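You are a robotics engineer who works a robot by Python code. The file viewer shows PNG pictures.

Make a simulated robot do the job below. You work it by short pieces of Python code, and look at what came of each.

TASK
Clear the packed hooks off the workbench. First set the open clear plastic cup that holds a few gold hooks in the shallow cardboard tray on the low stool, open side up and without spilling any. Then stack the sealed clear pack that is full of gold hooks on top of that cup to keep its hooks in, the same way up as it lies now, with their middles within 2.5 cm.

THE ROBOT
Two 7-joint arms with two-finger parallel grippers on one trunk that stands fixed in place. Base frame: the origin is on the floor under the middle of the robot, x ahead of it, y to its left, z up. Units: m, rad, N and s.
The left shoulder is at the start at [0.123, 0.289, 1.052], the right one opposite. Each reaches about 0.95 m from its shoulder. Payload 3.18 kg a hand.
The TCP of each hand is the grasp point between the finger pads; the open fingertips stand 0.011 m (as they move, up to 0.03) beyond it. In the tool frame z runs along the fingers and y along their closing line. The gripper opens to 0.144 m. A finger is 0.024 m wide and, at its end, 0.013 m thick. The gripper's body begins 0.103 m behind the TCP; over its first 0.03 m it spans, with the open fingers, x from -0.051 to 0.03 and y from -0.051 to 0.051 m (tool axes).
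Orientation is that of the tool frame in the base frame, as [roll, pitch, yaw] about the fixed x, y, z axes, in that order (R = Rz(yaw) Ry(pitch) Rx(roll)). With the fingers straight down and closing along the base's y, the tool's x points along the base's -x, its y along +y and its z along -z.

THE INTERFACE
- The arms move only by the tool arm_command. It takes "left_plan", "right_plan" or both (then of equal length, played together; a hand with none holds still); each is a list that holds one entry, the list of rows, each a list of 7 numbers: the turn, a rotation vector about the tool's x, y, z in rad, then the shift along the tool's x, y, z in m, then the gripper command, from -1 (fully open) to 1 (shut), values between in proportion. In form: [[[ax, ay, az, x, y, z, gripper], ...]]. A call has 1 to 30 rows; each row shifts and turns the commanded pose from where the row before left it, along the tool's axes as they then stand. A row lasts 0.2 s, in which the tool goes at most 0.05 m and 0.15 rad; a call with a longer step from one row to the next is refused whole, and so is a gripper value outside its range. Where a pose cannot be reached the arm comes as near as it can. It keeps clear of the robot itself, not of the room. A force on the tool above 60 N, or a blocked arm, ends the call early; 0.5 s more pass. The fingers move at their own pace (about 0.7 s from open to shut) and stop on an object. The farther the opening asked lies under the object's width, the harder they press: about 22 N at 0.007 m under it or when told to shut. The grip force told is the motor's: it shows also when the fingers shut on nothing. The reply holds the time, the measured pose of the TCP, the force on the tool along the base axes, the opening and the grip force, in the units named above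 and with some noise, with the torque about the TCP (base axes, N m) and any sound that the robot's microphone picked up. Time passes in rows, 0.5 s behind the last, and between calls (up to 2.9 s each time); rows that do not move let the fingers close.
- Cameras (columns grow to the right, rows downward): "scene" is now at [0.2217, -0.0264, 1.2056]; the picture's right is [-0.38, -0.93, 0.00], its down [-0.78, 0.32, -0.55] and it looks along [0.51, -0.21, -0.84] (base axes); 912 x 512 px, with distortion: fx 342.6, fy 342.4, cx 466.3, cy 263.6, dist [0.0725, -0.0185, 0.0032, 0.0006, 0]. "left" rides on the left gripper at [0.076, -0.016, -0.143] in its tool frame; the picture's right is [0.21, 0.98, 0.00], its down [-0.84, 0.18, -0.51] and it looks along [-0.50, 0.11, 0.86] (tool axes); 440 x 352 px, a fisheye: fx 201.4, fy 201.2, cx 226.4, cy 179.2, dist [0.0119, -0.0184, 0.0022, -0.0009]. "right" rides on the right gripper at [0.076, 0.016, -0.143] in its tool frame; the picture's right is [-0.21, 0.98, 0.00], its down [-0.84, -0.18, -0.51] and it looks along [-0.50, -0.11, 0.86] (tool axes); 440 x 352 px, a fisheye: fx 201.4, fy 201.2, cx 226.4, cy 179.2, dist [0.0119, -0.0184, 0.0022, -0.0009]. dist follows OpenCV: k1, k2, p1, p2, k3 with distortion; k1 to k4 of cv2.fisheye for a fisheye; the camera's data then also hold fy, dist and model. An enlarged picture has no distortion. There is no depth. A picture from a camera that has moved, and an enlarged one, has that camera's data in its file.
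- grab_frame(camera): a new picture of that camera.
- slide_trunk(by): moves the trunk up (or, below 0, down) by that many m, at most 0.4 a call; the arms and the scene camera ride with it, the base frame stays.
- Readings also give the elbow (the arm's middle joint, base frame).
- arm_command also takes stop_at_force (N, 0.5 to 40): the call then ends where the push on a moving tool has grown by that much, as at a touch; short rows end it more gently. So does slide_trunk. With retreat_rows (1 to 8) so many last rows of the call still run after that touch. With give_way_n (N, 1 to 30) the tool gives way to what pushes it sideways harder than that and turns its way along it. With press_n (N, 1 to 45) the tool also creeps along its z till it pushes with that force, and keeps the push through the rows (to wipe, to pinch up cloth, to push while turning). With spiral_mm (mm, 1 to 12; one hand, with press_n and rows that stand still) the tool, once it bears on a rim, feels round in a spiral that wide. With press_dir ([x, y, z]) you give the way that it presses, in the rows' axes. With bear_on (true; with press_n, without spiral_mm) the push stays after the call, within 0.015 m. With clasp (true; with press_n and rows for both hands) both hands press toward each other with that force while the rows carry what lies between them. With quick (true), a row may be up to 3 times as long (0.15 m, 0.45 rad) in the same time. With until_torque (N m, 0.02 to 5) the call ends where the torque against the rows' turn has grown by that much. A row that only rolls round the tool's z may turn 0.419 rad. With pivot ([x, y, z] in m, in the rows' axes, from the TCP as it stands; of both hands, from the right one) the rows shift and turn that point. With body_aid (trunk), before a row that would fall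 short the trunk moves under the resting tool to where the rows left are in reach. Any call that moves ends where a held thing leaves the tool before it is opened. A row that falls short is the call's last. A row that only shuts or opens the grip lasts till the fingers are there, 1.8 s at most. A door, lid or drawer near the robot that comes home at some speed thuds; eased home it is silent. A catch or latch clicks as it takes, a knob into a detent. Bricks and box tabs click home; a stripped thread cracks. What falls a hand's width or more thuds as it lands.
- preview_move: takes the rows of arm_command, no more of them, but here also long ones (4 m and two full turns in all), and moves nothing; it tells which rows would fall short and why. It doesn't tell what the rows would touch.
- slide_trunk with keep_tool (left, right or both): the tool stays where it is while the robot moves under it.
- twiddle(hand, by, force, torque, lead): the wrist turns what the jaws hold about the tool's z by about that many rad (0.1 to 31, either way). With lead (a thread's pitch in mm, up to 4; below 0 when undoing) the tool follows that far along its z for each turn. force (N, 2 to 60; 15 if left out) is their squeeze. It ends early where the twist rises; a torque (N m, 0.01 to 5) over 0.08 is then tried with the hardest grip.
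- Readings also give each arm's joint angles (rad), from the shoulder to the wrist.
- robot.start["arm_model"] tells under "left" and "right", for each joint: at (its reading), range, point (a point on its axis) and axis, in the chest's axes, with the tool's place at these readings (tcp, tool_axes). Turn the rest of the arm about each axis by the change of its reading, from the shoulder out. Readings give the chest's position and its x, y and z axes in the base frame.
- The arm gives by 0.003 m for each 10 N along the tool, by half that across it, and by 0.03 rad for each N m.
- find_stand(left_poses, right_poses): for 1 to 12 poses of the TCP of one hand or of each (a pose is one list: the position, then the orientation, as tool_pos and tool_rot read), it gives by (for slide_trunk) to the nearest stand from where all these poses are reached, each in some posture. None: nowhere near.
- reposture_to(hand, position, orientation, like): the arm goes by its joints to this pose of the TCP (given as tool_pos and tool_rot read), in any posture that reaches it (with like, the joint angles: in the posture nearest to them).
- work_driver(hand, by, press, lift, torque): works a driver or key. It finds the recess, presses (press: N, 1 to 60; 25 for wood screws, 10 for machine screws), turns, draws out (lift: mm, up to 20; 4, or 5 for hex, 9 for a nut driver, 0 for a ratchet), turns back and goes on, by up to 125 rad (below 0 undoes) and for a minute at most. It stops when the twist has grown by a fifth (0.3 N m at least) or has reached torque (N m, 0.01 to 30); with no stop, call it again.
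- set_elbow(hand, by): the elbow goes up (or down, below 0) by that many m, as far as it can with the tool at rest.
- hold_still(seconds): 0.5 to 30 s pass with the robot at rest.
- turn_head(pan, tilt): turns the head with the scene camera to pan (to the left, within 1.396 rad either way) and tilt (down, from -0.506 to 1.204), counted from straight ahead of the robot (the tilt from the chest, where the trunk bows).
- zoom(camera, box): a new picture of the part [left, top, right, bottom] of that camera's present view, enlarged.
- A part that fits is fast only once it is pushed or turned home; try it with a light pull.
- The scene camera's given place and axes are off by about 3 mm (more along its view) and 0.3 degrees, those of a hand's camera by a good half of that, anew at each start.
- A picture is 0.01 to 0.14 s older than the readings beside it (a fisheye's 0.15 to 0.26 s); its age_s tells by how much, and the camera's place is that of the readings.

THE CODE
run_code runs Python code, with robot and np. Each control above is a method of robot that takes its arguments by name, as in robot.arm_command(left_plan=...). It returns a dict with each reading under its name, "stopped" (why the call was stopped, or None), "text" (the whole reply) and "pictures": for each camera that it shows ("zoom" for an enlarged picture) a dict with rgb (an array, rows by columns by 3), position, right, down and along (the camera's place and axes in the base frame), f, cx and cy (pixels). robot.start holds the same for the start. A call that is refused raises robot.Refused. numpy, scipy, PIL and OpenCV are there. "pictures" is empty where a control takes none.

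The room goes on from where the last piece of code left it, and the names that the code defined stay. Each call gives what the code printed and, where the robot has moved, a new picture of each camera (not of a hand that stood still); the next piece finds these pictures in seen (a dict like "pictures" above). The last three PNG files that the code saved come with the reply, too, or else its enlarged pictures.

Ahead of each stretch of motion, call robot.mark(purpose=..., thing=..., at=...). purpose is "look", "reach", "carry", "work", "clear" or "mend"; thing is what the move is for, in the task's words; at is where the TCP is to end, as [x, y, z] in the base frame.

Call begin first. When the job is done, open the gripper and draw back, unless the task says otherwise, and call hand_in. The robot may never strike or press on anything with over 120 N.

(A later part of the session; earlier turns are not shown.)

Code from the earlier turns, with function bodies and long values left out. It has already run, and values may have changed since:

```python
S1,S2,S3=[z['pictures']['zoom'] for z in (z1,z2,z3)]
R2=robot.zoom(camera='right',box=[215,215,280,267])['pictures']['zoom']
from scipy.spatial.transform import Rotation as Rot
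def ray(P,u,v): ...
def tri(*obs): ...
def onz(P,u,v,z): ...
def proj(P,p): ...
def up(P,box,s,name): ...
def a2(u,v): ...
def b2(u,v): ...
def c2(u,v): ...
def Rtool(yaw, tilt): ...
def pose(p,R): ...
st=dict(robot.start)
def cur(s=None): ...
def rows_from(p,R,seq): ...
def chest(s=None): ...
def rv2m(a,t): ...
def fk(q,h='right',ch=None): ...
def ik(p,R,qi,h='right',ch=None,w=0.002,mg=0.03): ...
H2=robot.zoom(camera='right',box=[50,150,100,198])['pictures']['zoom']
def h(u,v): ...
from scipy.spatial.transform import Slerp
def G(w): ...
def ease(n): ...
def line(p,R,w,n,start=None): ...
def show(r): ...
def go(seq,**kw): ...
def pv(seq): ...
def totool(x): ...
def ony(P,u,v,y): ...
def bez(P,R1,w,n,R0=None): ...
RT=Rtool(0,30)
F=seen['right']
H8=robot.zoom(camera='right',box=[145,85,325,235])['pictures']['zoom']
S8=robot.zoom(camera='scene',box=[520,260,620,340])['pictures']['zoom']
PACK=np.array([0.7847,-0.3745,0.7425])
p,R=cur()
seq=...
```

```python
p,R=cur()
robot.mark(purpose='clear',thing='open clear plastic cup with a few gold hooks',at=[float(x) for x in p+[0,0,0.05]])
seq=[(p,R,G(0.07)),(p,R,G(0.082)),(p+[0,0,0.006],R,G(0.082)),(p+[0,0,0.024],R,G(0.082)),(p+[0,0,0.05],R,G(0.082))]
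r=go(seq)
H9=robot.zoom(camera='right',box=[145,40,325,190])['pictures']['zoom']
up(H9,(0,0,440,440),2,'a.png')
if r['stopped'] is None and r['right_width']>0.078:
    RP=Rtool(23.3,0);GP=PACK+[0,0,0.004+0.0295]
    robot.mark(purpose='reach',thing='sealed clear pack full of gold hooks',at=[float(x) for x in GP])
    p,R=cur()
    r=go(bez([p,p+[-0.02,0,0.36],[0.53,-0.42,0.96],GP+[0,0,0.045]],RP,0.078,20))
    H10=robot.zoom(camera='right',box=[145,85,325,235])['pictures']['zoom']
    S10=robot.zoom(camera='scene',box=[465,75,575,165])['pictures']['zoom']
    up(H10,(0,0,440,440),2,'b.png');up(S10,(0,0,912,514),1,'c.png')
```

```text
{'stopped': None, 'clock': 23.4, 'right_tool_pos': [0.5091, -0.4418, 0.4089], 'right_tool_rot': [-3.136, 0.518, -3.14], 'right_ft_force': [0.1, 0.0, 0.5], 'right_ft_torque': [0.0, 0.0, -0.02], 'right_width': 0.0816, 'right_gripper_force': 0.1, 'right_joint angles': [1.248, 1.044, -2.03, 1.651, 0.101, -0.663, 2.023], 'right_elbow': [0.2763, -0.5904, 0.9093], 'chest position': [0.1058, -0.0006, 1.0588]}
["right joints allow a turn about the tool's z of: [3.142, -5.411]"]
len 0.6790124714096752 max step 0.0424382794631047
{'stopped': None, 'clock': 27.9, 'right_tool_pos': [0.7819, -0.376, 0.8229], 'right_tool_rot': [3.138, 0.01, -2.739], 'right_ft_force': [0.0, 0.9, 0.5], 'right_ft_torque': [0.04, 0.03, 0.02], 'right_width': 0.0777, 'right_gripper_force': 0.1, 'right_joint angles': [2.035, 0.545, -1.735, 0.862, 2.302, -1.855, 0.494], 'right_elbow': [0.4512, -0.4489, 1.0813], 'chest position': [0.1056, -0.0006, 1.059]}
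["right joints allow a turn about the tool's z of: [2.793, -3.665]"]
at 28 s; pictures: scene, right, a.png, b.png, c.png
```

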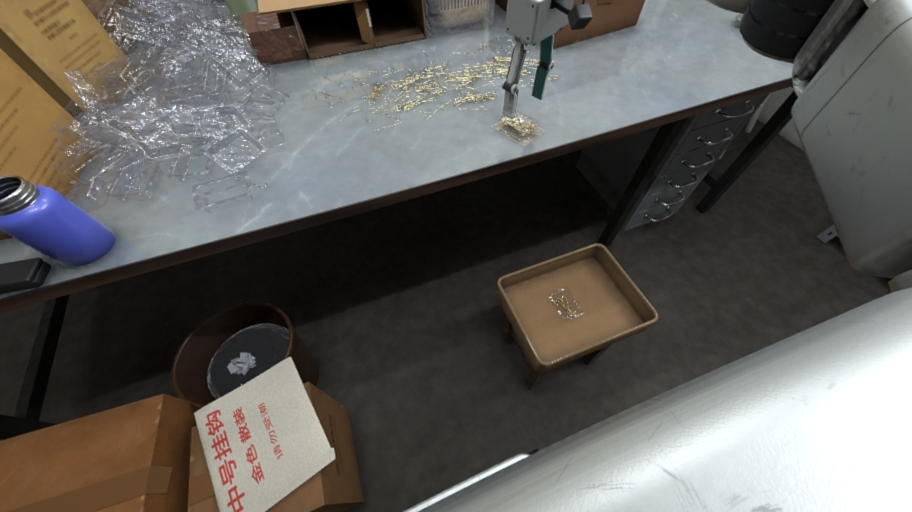

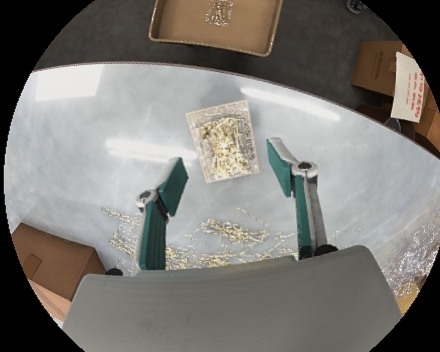

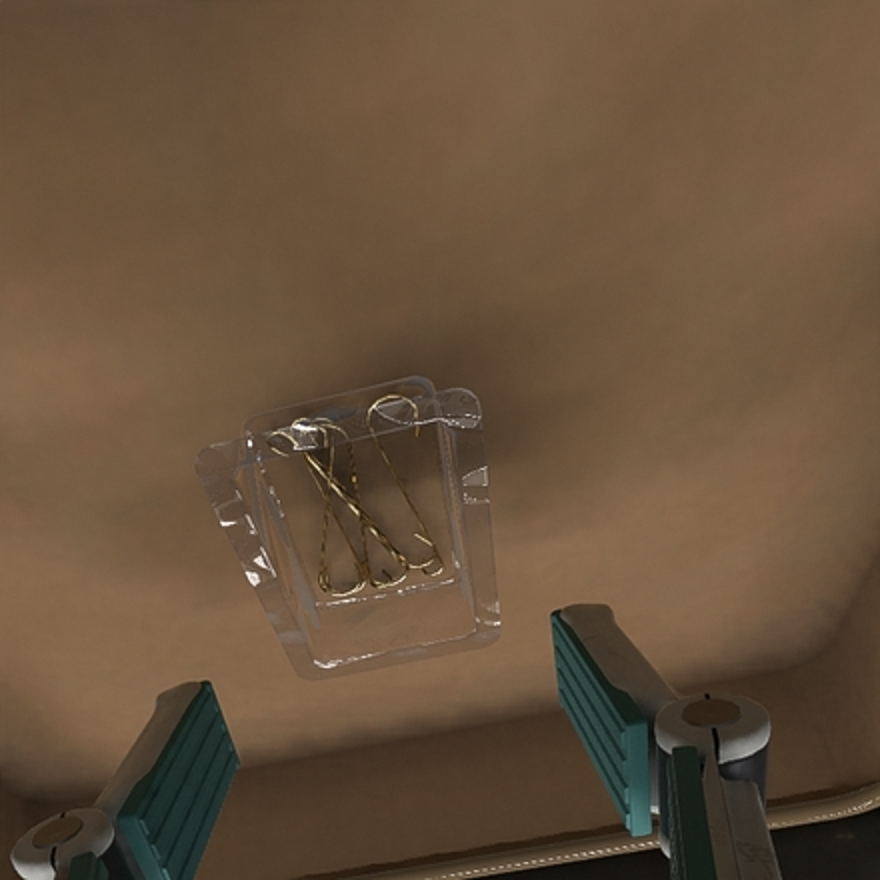

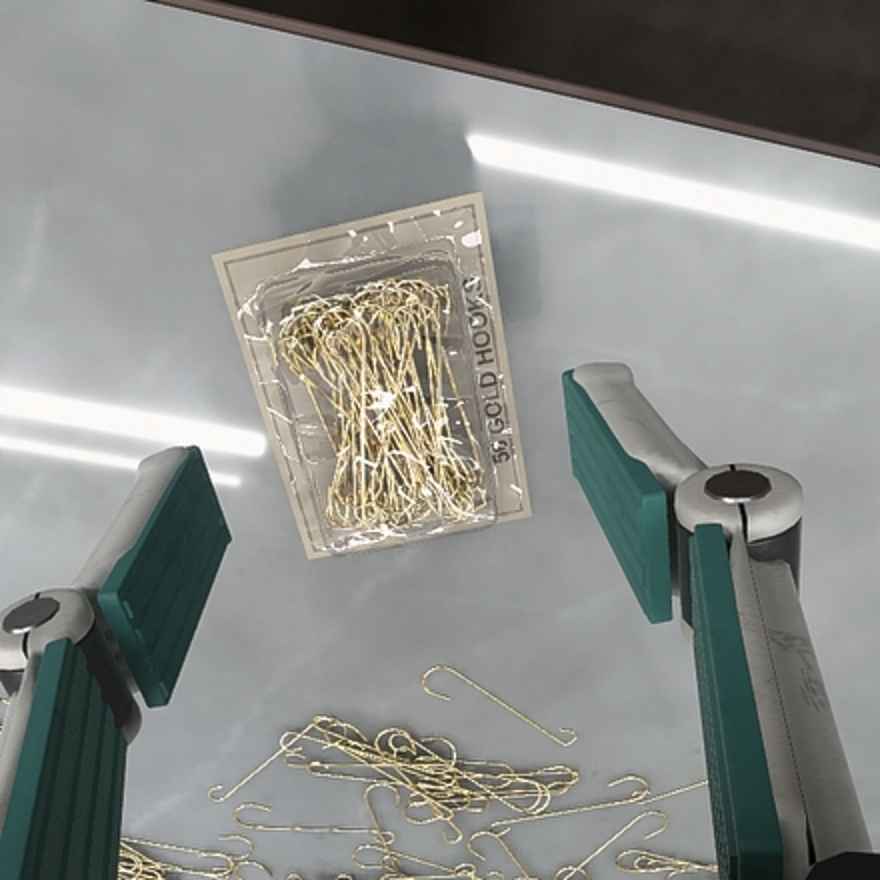

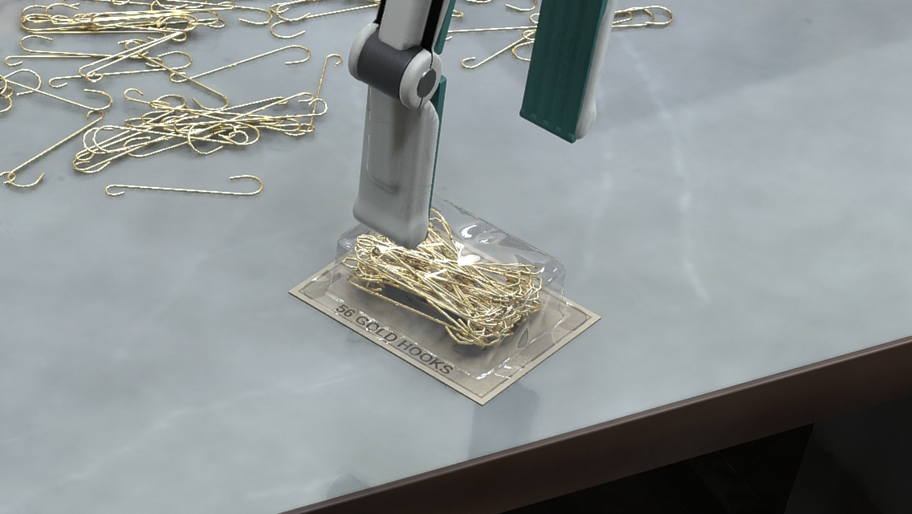

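```python
def rect(P,pts,z):
    c=np.array([onz(P,*h(*q),z) for q in pts])
    yaw=np.degrees(np.arctan2(*((c[0]-c[3])+(c[1]-c[2]))[[1,0]]))
    print(z,c.mean(0),'tool',totool(c.mean(0)),[float(np.linalg.norm(c[i]-c[i-1]).round(4)) for i in range(4)],round(yaw,1));return c.mean(0),yaw
card=[(532,516),(307,559),(211,254),(482,191)]
for z in (0.740,0.7425,0.745): rect(H10,card,z)
print(tri((H10,*h(532,516)),(R2,317,243),(H2,*h(761,438))),tri((H10,*h(482,191)),(R2,208,121),(H2,*h(211,293))),tri((H10,*h(211,254)),(R2,76,188),(H2,*h(179,442))))
for z in (0.343,0.346,0.349): rect(H9,[(503,640),(300,683),(191,451),(479,384)],z)
S11=robot.zoom(camera='scene',box=[520,265,615,340])['pictures']['zoom']
```

```text
0.74 [ 0.788 -0.375  0.74 ] tool [-0.0051 -0.0018  0.0829] [0.0951, 0.0713, 0.0952, 0.0708] 23.3
0.7425 [ 0.787  -0.3752  0.7425] tool [-0.0042 -0.0016  0.0804] [0.094, 0.0705, 0.0941, 0.07] 23.3
0.745 [ 0.786  -0.3754  0.745 ] tool [-0.0033 -0.0014  0.0779] [0.093, 0.0697, 0.093, 0.0692] 23.3
(array([ 0.8152, -0.3244,  0.7426]), [0.0009, 0.0005, 0.0013]) (array([ 0.7289, -0.3617,  0.7427]), [0.001, 0.0005, 0.0014]) (array([ 0.7564, -0.4256,  0.7437]), [0.001, 0.0004, 0.0012])
0.343 [ 0.5211 -0.4414  0.343 ] tool [0.2704 0.0403 0.4774] [0.0899, 0.068, 0.0917, 0.0661] -0.1
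0.346 [ 0.5181 -0.4411  0.346 ] tool [0.273  0.0418 0.4743] [0.0881, 0.0667, 0.0898, 0.0648] -0.1
0.349 [ 0.5151 -0.4407  0.349 ] tool [0.2755 0.0433 0.4713] [0.0864, 0.0653, 0.088, 0.0635] -0.1
at 28 s; pictures: 086_zoom.png
```

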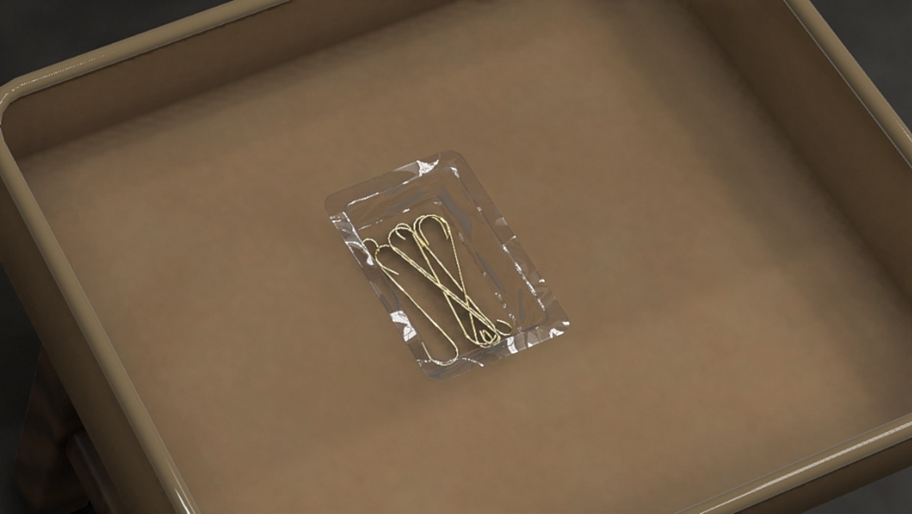

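```python
GP=np.array([0.7865,-0.3762,0.777])
robot.mark(purpose='reach',thing='sealed clear pack full of gold hooks',at=[float(x) for x in GP])
r=go(line(GP,RP,0.07,4),stop_at_force=5)
if r['stopped'] is None:
    rows=[[0,0,0,0,0,0,G(w)] for w in (0.058,0.050,0.0445,0.0445)]
    r=robot.arm_command(right_plan=[rows]);st.update(r);show(r)
H11=robot.zoom(camera='right',box=[145,85,325,235])['pictures']['zoom']
S12=robot.zoom(camera='scene',box=[465,75,575,165])['pictures']['zoom']
up(H11,(0,0,440,440),2,'a.png');up(S12,(0,0,912,514),1,'b.png')
```

```text
{'stopped': None, 'clock': 30.4, 'right_tool_pos': [0.7875, -0.3763, 0.7786], 'right_tool_rot': [-3.14, -0.006, -2.729], 'right_ft_force': [0.6, 0.3, 0.2], 'right_ft_torque': [0.04, 0.01, 0.0], 'right_width': 0.0695, 'right_gripper_force': 0.1, 'right_joint angles': [1.958, 0.504, -1.723, 0.791, 2.244, -1.799, 0.431], 'right_elbow': [0.4576, -0.4391, 1.0543], 'chest position': [0.1054, -0.0007, 1.059]}
["right joints allow a turn about the tool's z of: [2.793, -3.491]"]
{'stopped': None, 'clock': 31.8, 'right_tool_pos': [0.7875, -0.3764, 0.7786], 'right_tool_rot': [-3.14, -0.006, -2.729], 'right_ft_force': [-0.3, 0.6, -0.1], 'right_mean force': [0.21, 0.02, -0.08], 'right_ft_torque': [0.0, -0.01, 0.01], 'right_width': 0.0498, 'right_gripper_force': 12.7, 'right_joint angles': [1.957, 0.504, -1.723, 0.792, 2.244, -1.799, 0.431], 'right_elbow': [0.4576, -0.4391, 1.0543], 'chest position': [0.1055, -0.0006, 1.059]}
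["right joints allow a turn about the tool's z of: [2.793, -3.491]"]
at 32 s; pictures: scene, right, a.png, b.png
```

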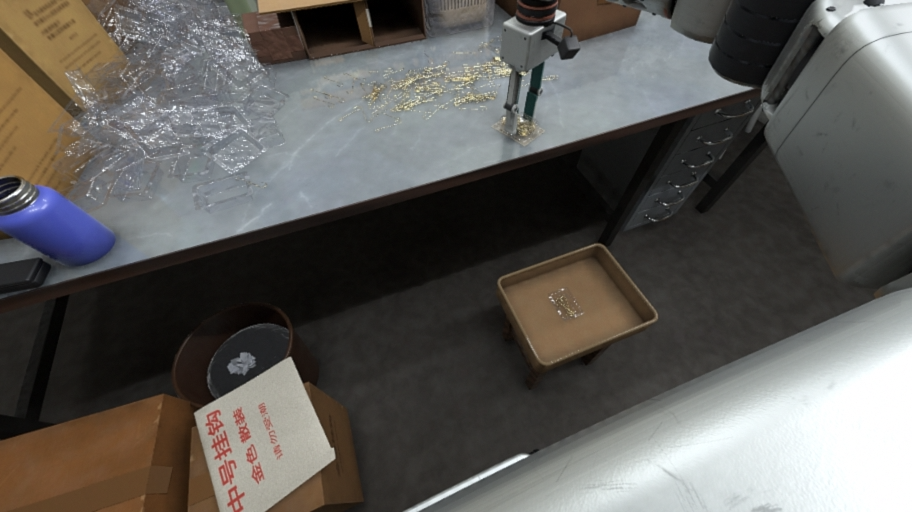

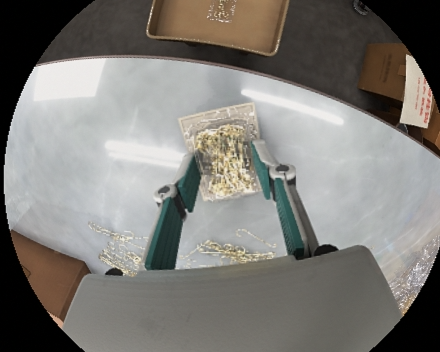

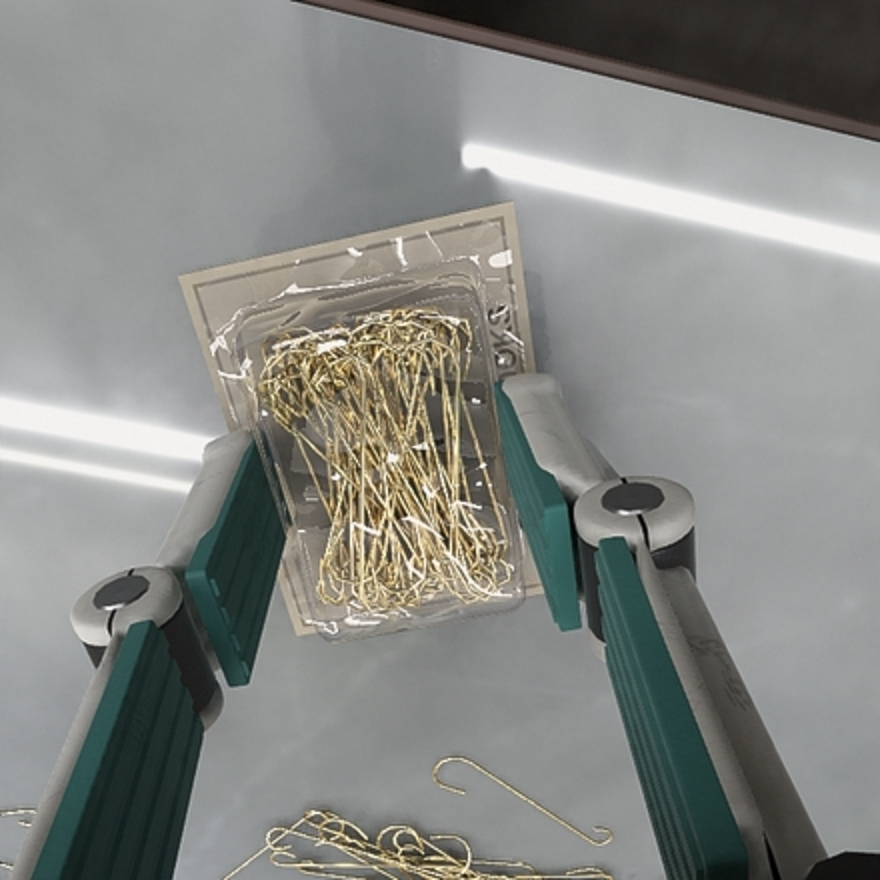

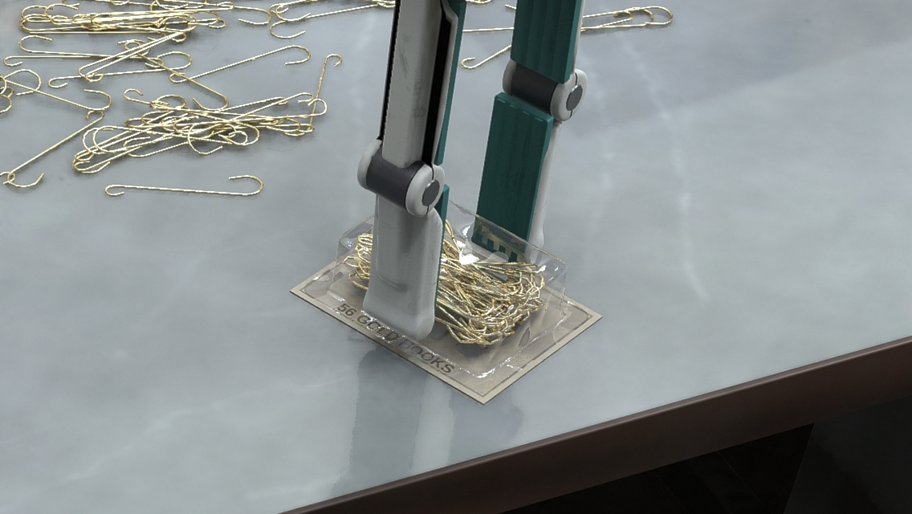

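```python
GRASP_PACK=cur()
CT=np.array([0.5185,-0.4415,0.3455]);RD=Rtool(0,0)
END=CT+[0,0,0.7786-0.7415]
robot.mark(purpose='carry',thing='sealed clear pack full of gold hooks',at=[float(x) for x in END])
p,R=cur()
r=go(line(p+[-0.015,-0.002,0.045],RP,0.0445,4))
if r['stopped'] is None and r['right_width']>0.047 and r['right_gripper_force']>6:
    p,R=cur()
    seq=bez([p,[0.56,-0.41,0.89],[0.5185,-0.4415,0.75],END+[0,0,0.04]],RD,0.0445,21)
    print(np.array([s[0] for s in seq[:9]]))
    r=go(seq)
H12=robot.zoom(camera='right',box=[145,85,325,235])['pictures']['zoom']
S13=robot.zoom(camera='scene',box=[520,265,615,340])['pictures']['zoom']
up(H12,(0,0,440,440),2,'a.png');up(S13,(0,0,912,514),1,'b.png')
```

```text
{'stopped': None, 'clock': 33.1, 'right_tool_pos': [0.769, -0.379, 0.8225], 'right_tool_rot': [3.142, 0.004, -2.739], 'right_ft_force': [-0.8, -0.9, 0.2], 'right_ft_torque': [-0.01, 0.01, -0.01], 'right_width': 0.0498, 'right_gripper_force': 12.2, 'right_joint angles': [2.058, 0.583, -1.766, 0.941, 2.313, -1.847, 0.525], 'right_elbow': [0.4434, -0.4655, 1.0851], 'chest position': [0.1058, -0.0001, 1.0582]}
["right joints allow a turn about the tool's z of: [2.793, -3.665]"]
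len 0.5910624852142385 max step 0.0347683814831905
[[ 0.7624 -0.38    0.8246]
 [ 0.7492 -0.382   0.8284]
 [ 0.7292 -0.3852  0.8333]
 [ 0.7021 -0.3899  0.8377]
 [ 0.668  -0.3963  0.8387]
 [ 0.6347 -0.4034  0.8325]
 [ 0.6045 -0.4107  0.8171]
 [ 0.5801 -0.4174  0.7934]
 [ 0.5621 -0.4229  0.7643]]
{'stopped': None, 'clock': 37.8, 'right_tool_pos': [0.5187, -0.4407, 0.4227], 'right_tool_rot': [-3.139, 0.001, -3.139], 'right_ft_force': [-0.8, 0.1, -0.5], 'right_ft_torque': [-0.01, -0.02, -0.02], 'right_width': 0.0498, 'right_gripper_force': 12.0, 'right_joint angles': [1.449, 0.922, -1.997, 1.438, 1.515, -0.866, 0.935], 'right_elbow': [0.3326, -0.5607, 0.9249], 'chest position': [0.1055, 0.0, 1.0584]}
["right joints allow a turn about the tool's z of: [2.094, -3.84]"]
at 38 s; pictures: scene, right, a.png, b.png
```

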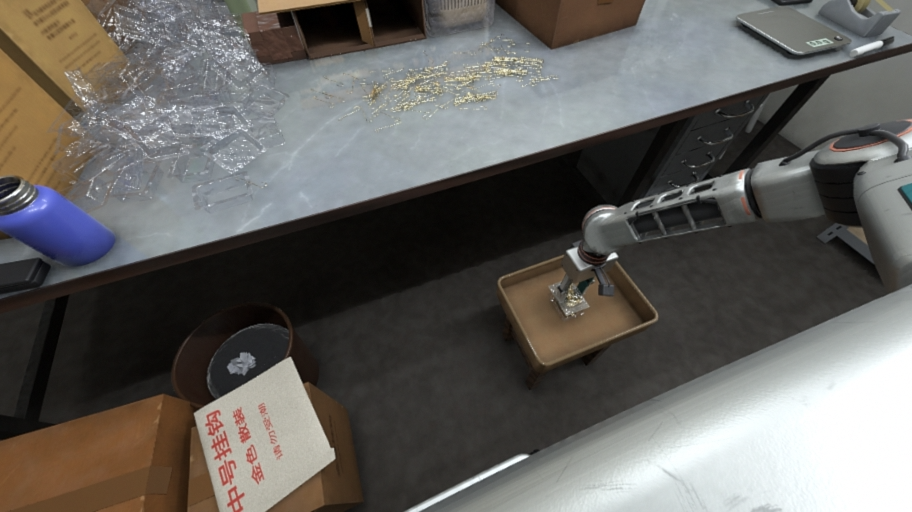

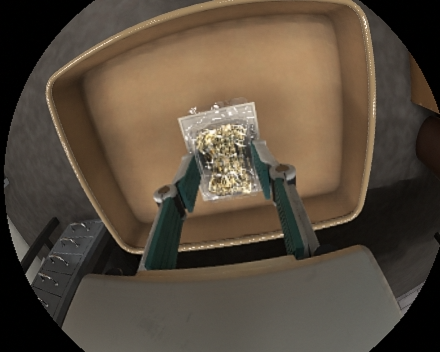

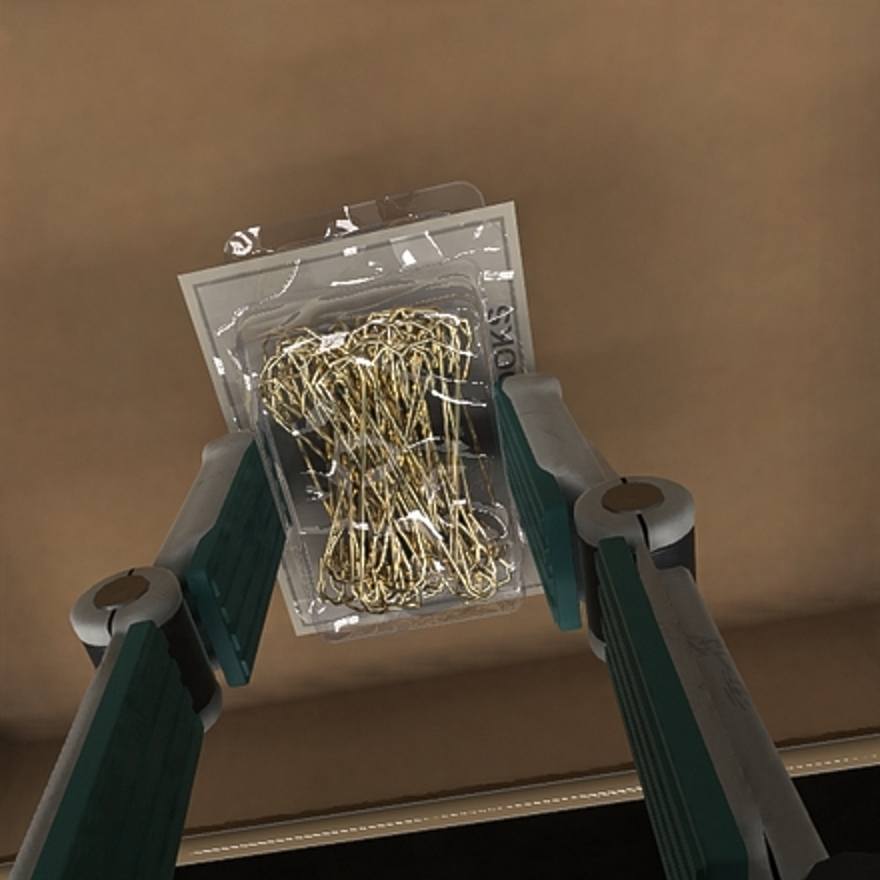

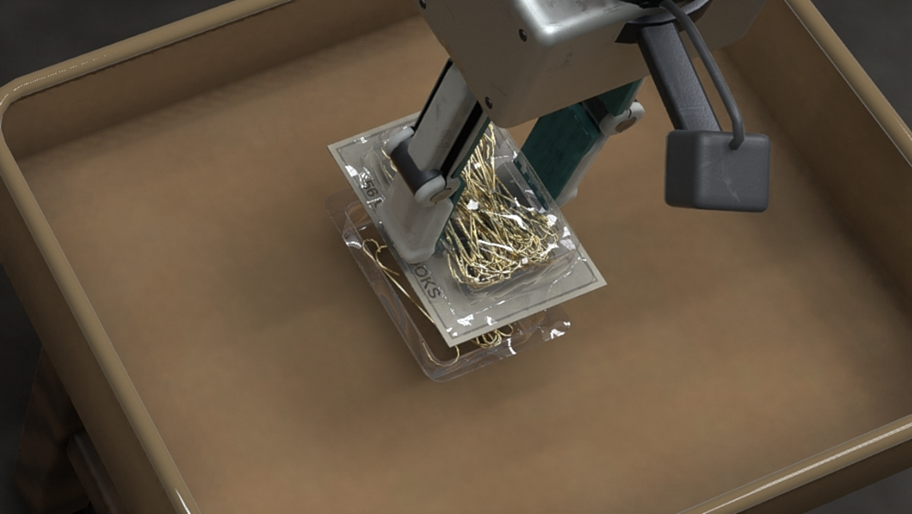

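```python
zc=cur()[0][2]-0.036
print('card hand',[onz(H12,*h(*q),zc) for q in [(177,276),(513,201),(296,637)]])
print('cup hand',[onz(H12,*h(*q),0.3455) for q in [(219,232),(482,175)]])
a=[onz(S13,*q,zc) for q in [(328,145),(449,347),(607,284)]];print('card scene',a,(a[0]+a[2])/2)
b=np.array([onz(S11,*q,0.3455) for q in [(320,198),(430,383),(575,325),(456,147)]]);print('cup scene',b,b.mean(0))
```

```text
card hand [array([ 0.4749, -0.4754,  0.3867]), array([ 0.4749, -0.4059,  0.3867]), array([ 0.5691, -0.4757,  0.3867])]
cup hand [array([ 0.4742, -0.4737,  0.3455]), array([ 0.4747, -0.4082,  0.3455])]
card scene [array([ 0.5665, -0.4072,  0.3867]), array([ 0.4726, -0.406 ,  0.3867]), array([ 0.4726, -0.4759,  0.3867])] [ 0.5195 -0.4415  0.3867]
cup scene [[ 0.5628 -0.411   0.3455]
 [ 0.4744 -0.4103  0.3455]
 [ 0.4742 -0.4768  0.3455]
 [ 0.5625 -0.4755  0.3455]] [ 0.5185 -0.4434  0.3455]
at 38 s; pictures: none, as the robot has not moved
```

```python
p,R=cur()
tgt=p+[-0.0017,-0.001,0]
seq=[(np.array([tgt[0],tgt[1],z]),RD,G(0.0445)) for z in list(np.linspace(p[2],0.388,8)[1:])+[0.385,0.382,0.379,0.376,0.374]]
r=go(seq,stop_at_force=2.0)
H13=robot.zoom(camera='right',box=[145,85,325,235])['pictures']['zoom']
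S14=robot.zoom(camera='scene',box=[520,265,615,340])['pictures']['zoom']
up(H13,(0,0,440,440),2,'a.png');up(S14,(0,0,912,514),1,'b.png')
LF=robot.grab_frame(camera='left')['pictures']['left'];u,v=proj(LF,CT);print(u,v)
L5=robot.zoom(camera='left',box=[int(max(0,u-18)),int(v-18),int(u+18),int(v+18)])['pictures']['zoom'];up(L5,(0,0,440,440),2,'c.png')
```

```text
{'stopped': "stopped in row 10 (right hand): the force on the tool changed by as much as was asked; the commanded pose now lies on the row's line, as far along as the tool got", 'clock': 40.3, 'right_tool_pos': [0.5183, -0.4431, 0.3836], 'right_tool_rot': [-3.139, 0.001, -3.139], 'right_ft_force': [-0.8, -0.9, 1.5], 'right_ft_torque': [0.0, 0.06, 0.0], 'right_width': 0.0498, 'right_gripper_force': 13.4, 'right_joint angles': [1.381, 0.85, -2.005, 1.309, 1.529, -0.782, 0.867], 'right_elbow': [0.3388, -0.5425, 0.9024], 'chest position': [0.1051, -0.0001, 1.0587]}
["right joints allow a turn about the tool's z of: [2.094, -3.84]", "stopped in row 10 (right hand): the force on the tool changed by as much as was asked; the commanded pose now lies on the row's line, as far along as the tool got"]
40.164320735010136 59.20380753370017
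at 40 s; pictures: scene, right, a.png, b.png, c.png
```

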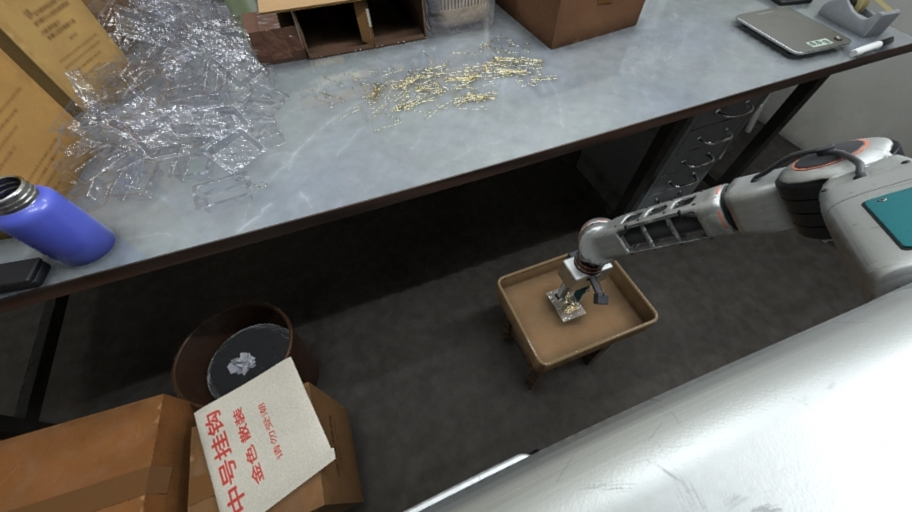

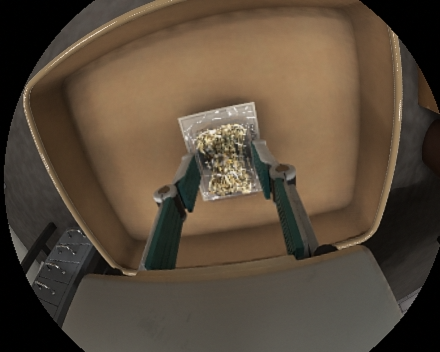

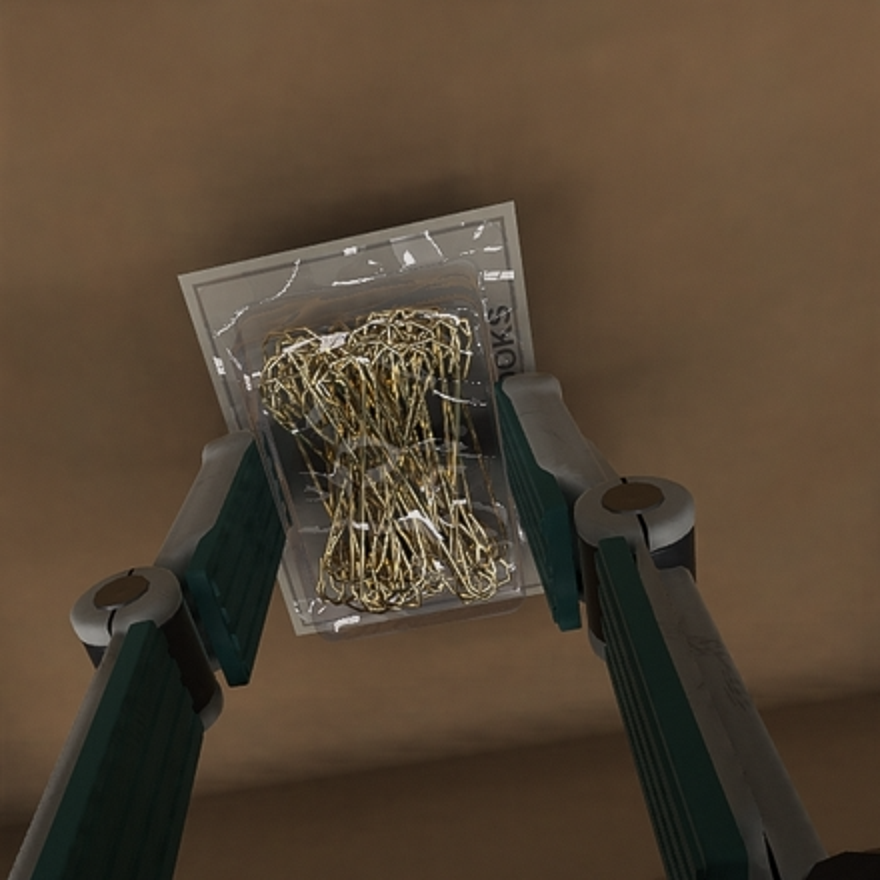

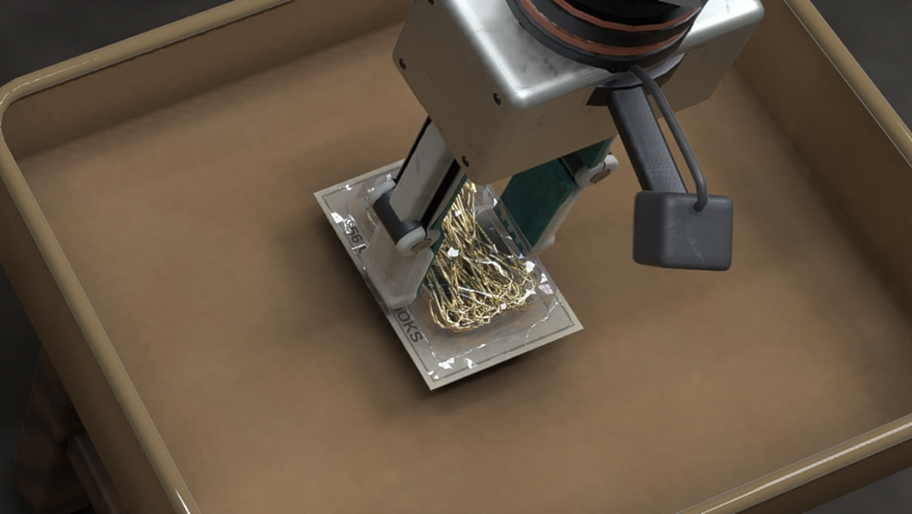

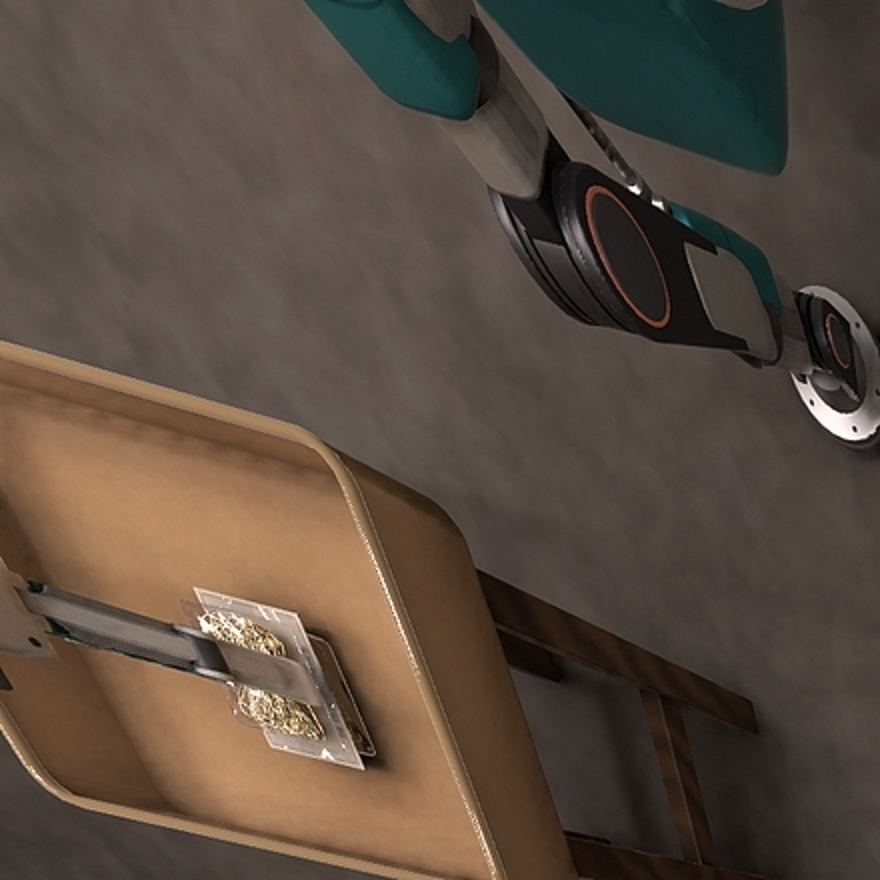

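```python
p,R=cur()
end=p+[-0.02,-0.02,0.20]
robot.mark(purpose='clear',thing='sealed clear pack full of gold hooks',at=[float(x) for x in end])
seq=[(p,R,G(0.06)),(p,R,G(0.078)),(p+[0,0,0.005],R,G(0.095)),(p+[0,0,0.022],R,G(0.115)),(p+[0,0,0.052],R,G(0.135)),(p+[-0.003,-0.003,0.092],R,-1),(p+[-0.008,-0.008,0.132],R,-1),(p+[-0.014,-0.014,0.167],R,-1),(p+[-0.018,-0.018,0.19],R,-1),(end,R,-1)]
r=go(seq)
H14=robot.zoom(camera='right',box=[185,65,275,150])['pictures']['zoom']
S15=robot.zoom(camera='scene',box=[520,265,615,340])['pictures']['zoom']
L6=robot.zoom(camera='left',box=[30,49,50,69])['pictures']['zoom']
up(H14,(0,0,440,440),2,'a.png');up(S15,(0,0,912,514),1,'b.png');up(L6,(0,0,440,440),2,'c.png')
print('cup centre px',proj(S15,b.mean(0)+[0,0,0.001]))
```

```text
{'stopped': None, 'clock': 43.5, 'right_tool_pos': [0.4986, -0.4634, 0.5874], 'right_tool_rot': [3.138, 0.006, 3.139], 'right_ft_force': [0.1, 0.1, 0.2], 'right_ft_torque': [-0.03, -0.02, -0.05], 'right_width': 0.1437, 'right_gripper_force': 0.0, 'right_joint angles': [1.751, 1.258, -1.972, 1.876, 1.649, -1.218, 1.038], 'right_elbow': [0.2583, -0.6255, 1.0135], 'chest position': [0.1061, -0.0004, 1.0574]}
["right joints allow a turn about the tool's z of: [1.92, -4.014]"]
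cup centre px [446.9743 260.7844]
at 43 s; pictures: scene, right, a.png, b.png, c.png
```

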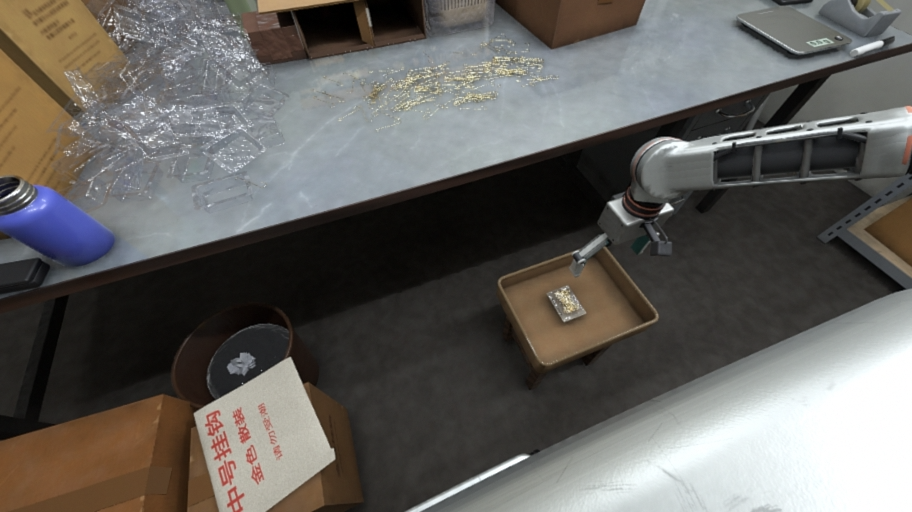

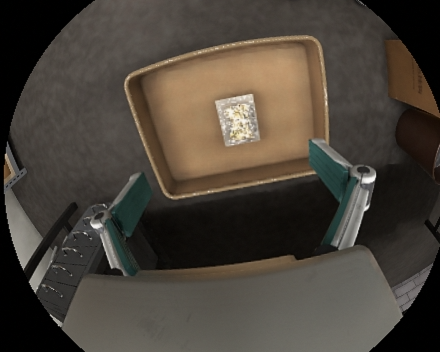

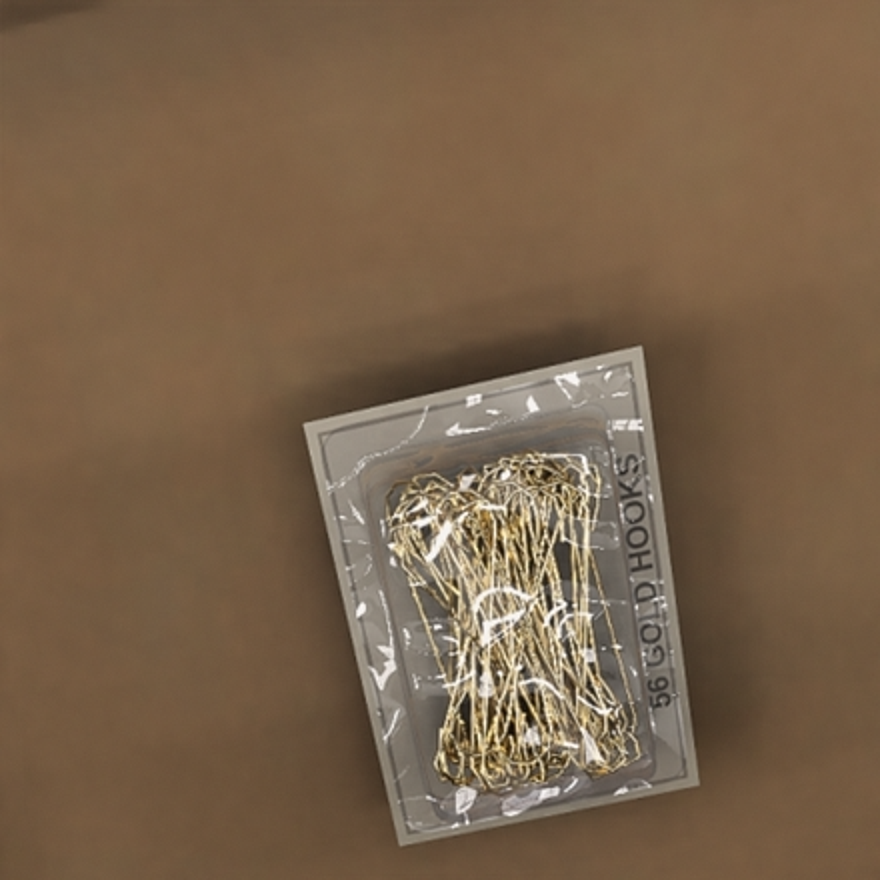

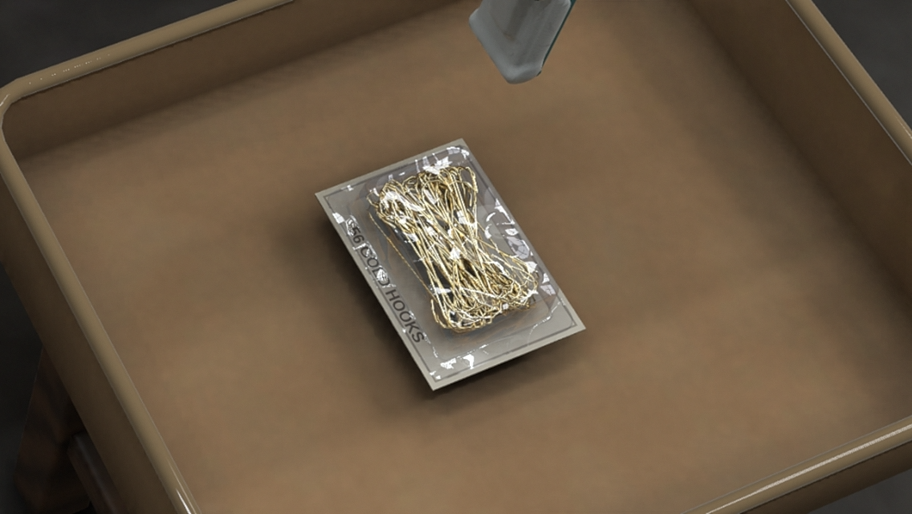

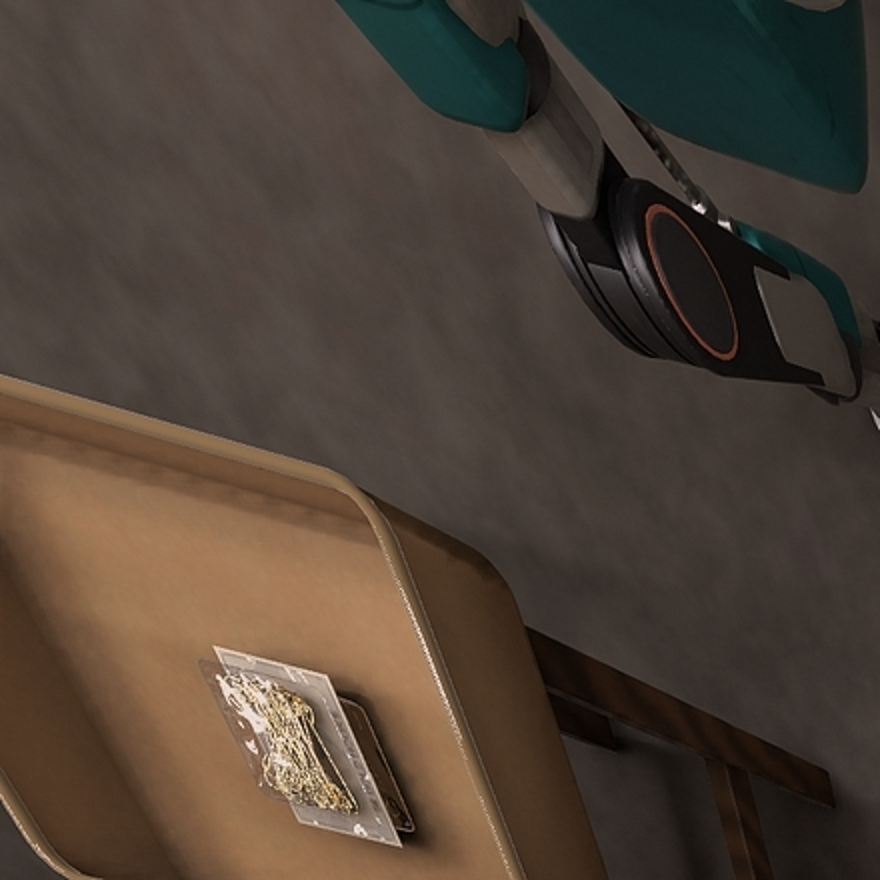

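Request:
hand_in()

```text
Handed in.
```

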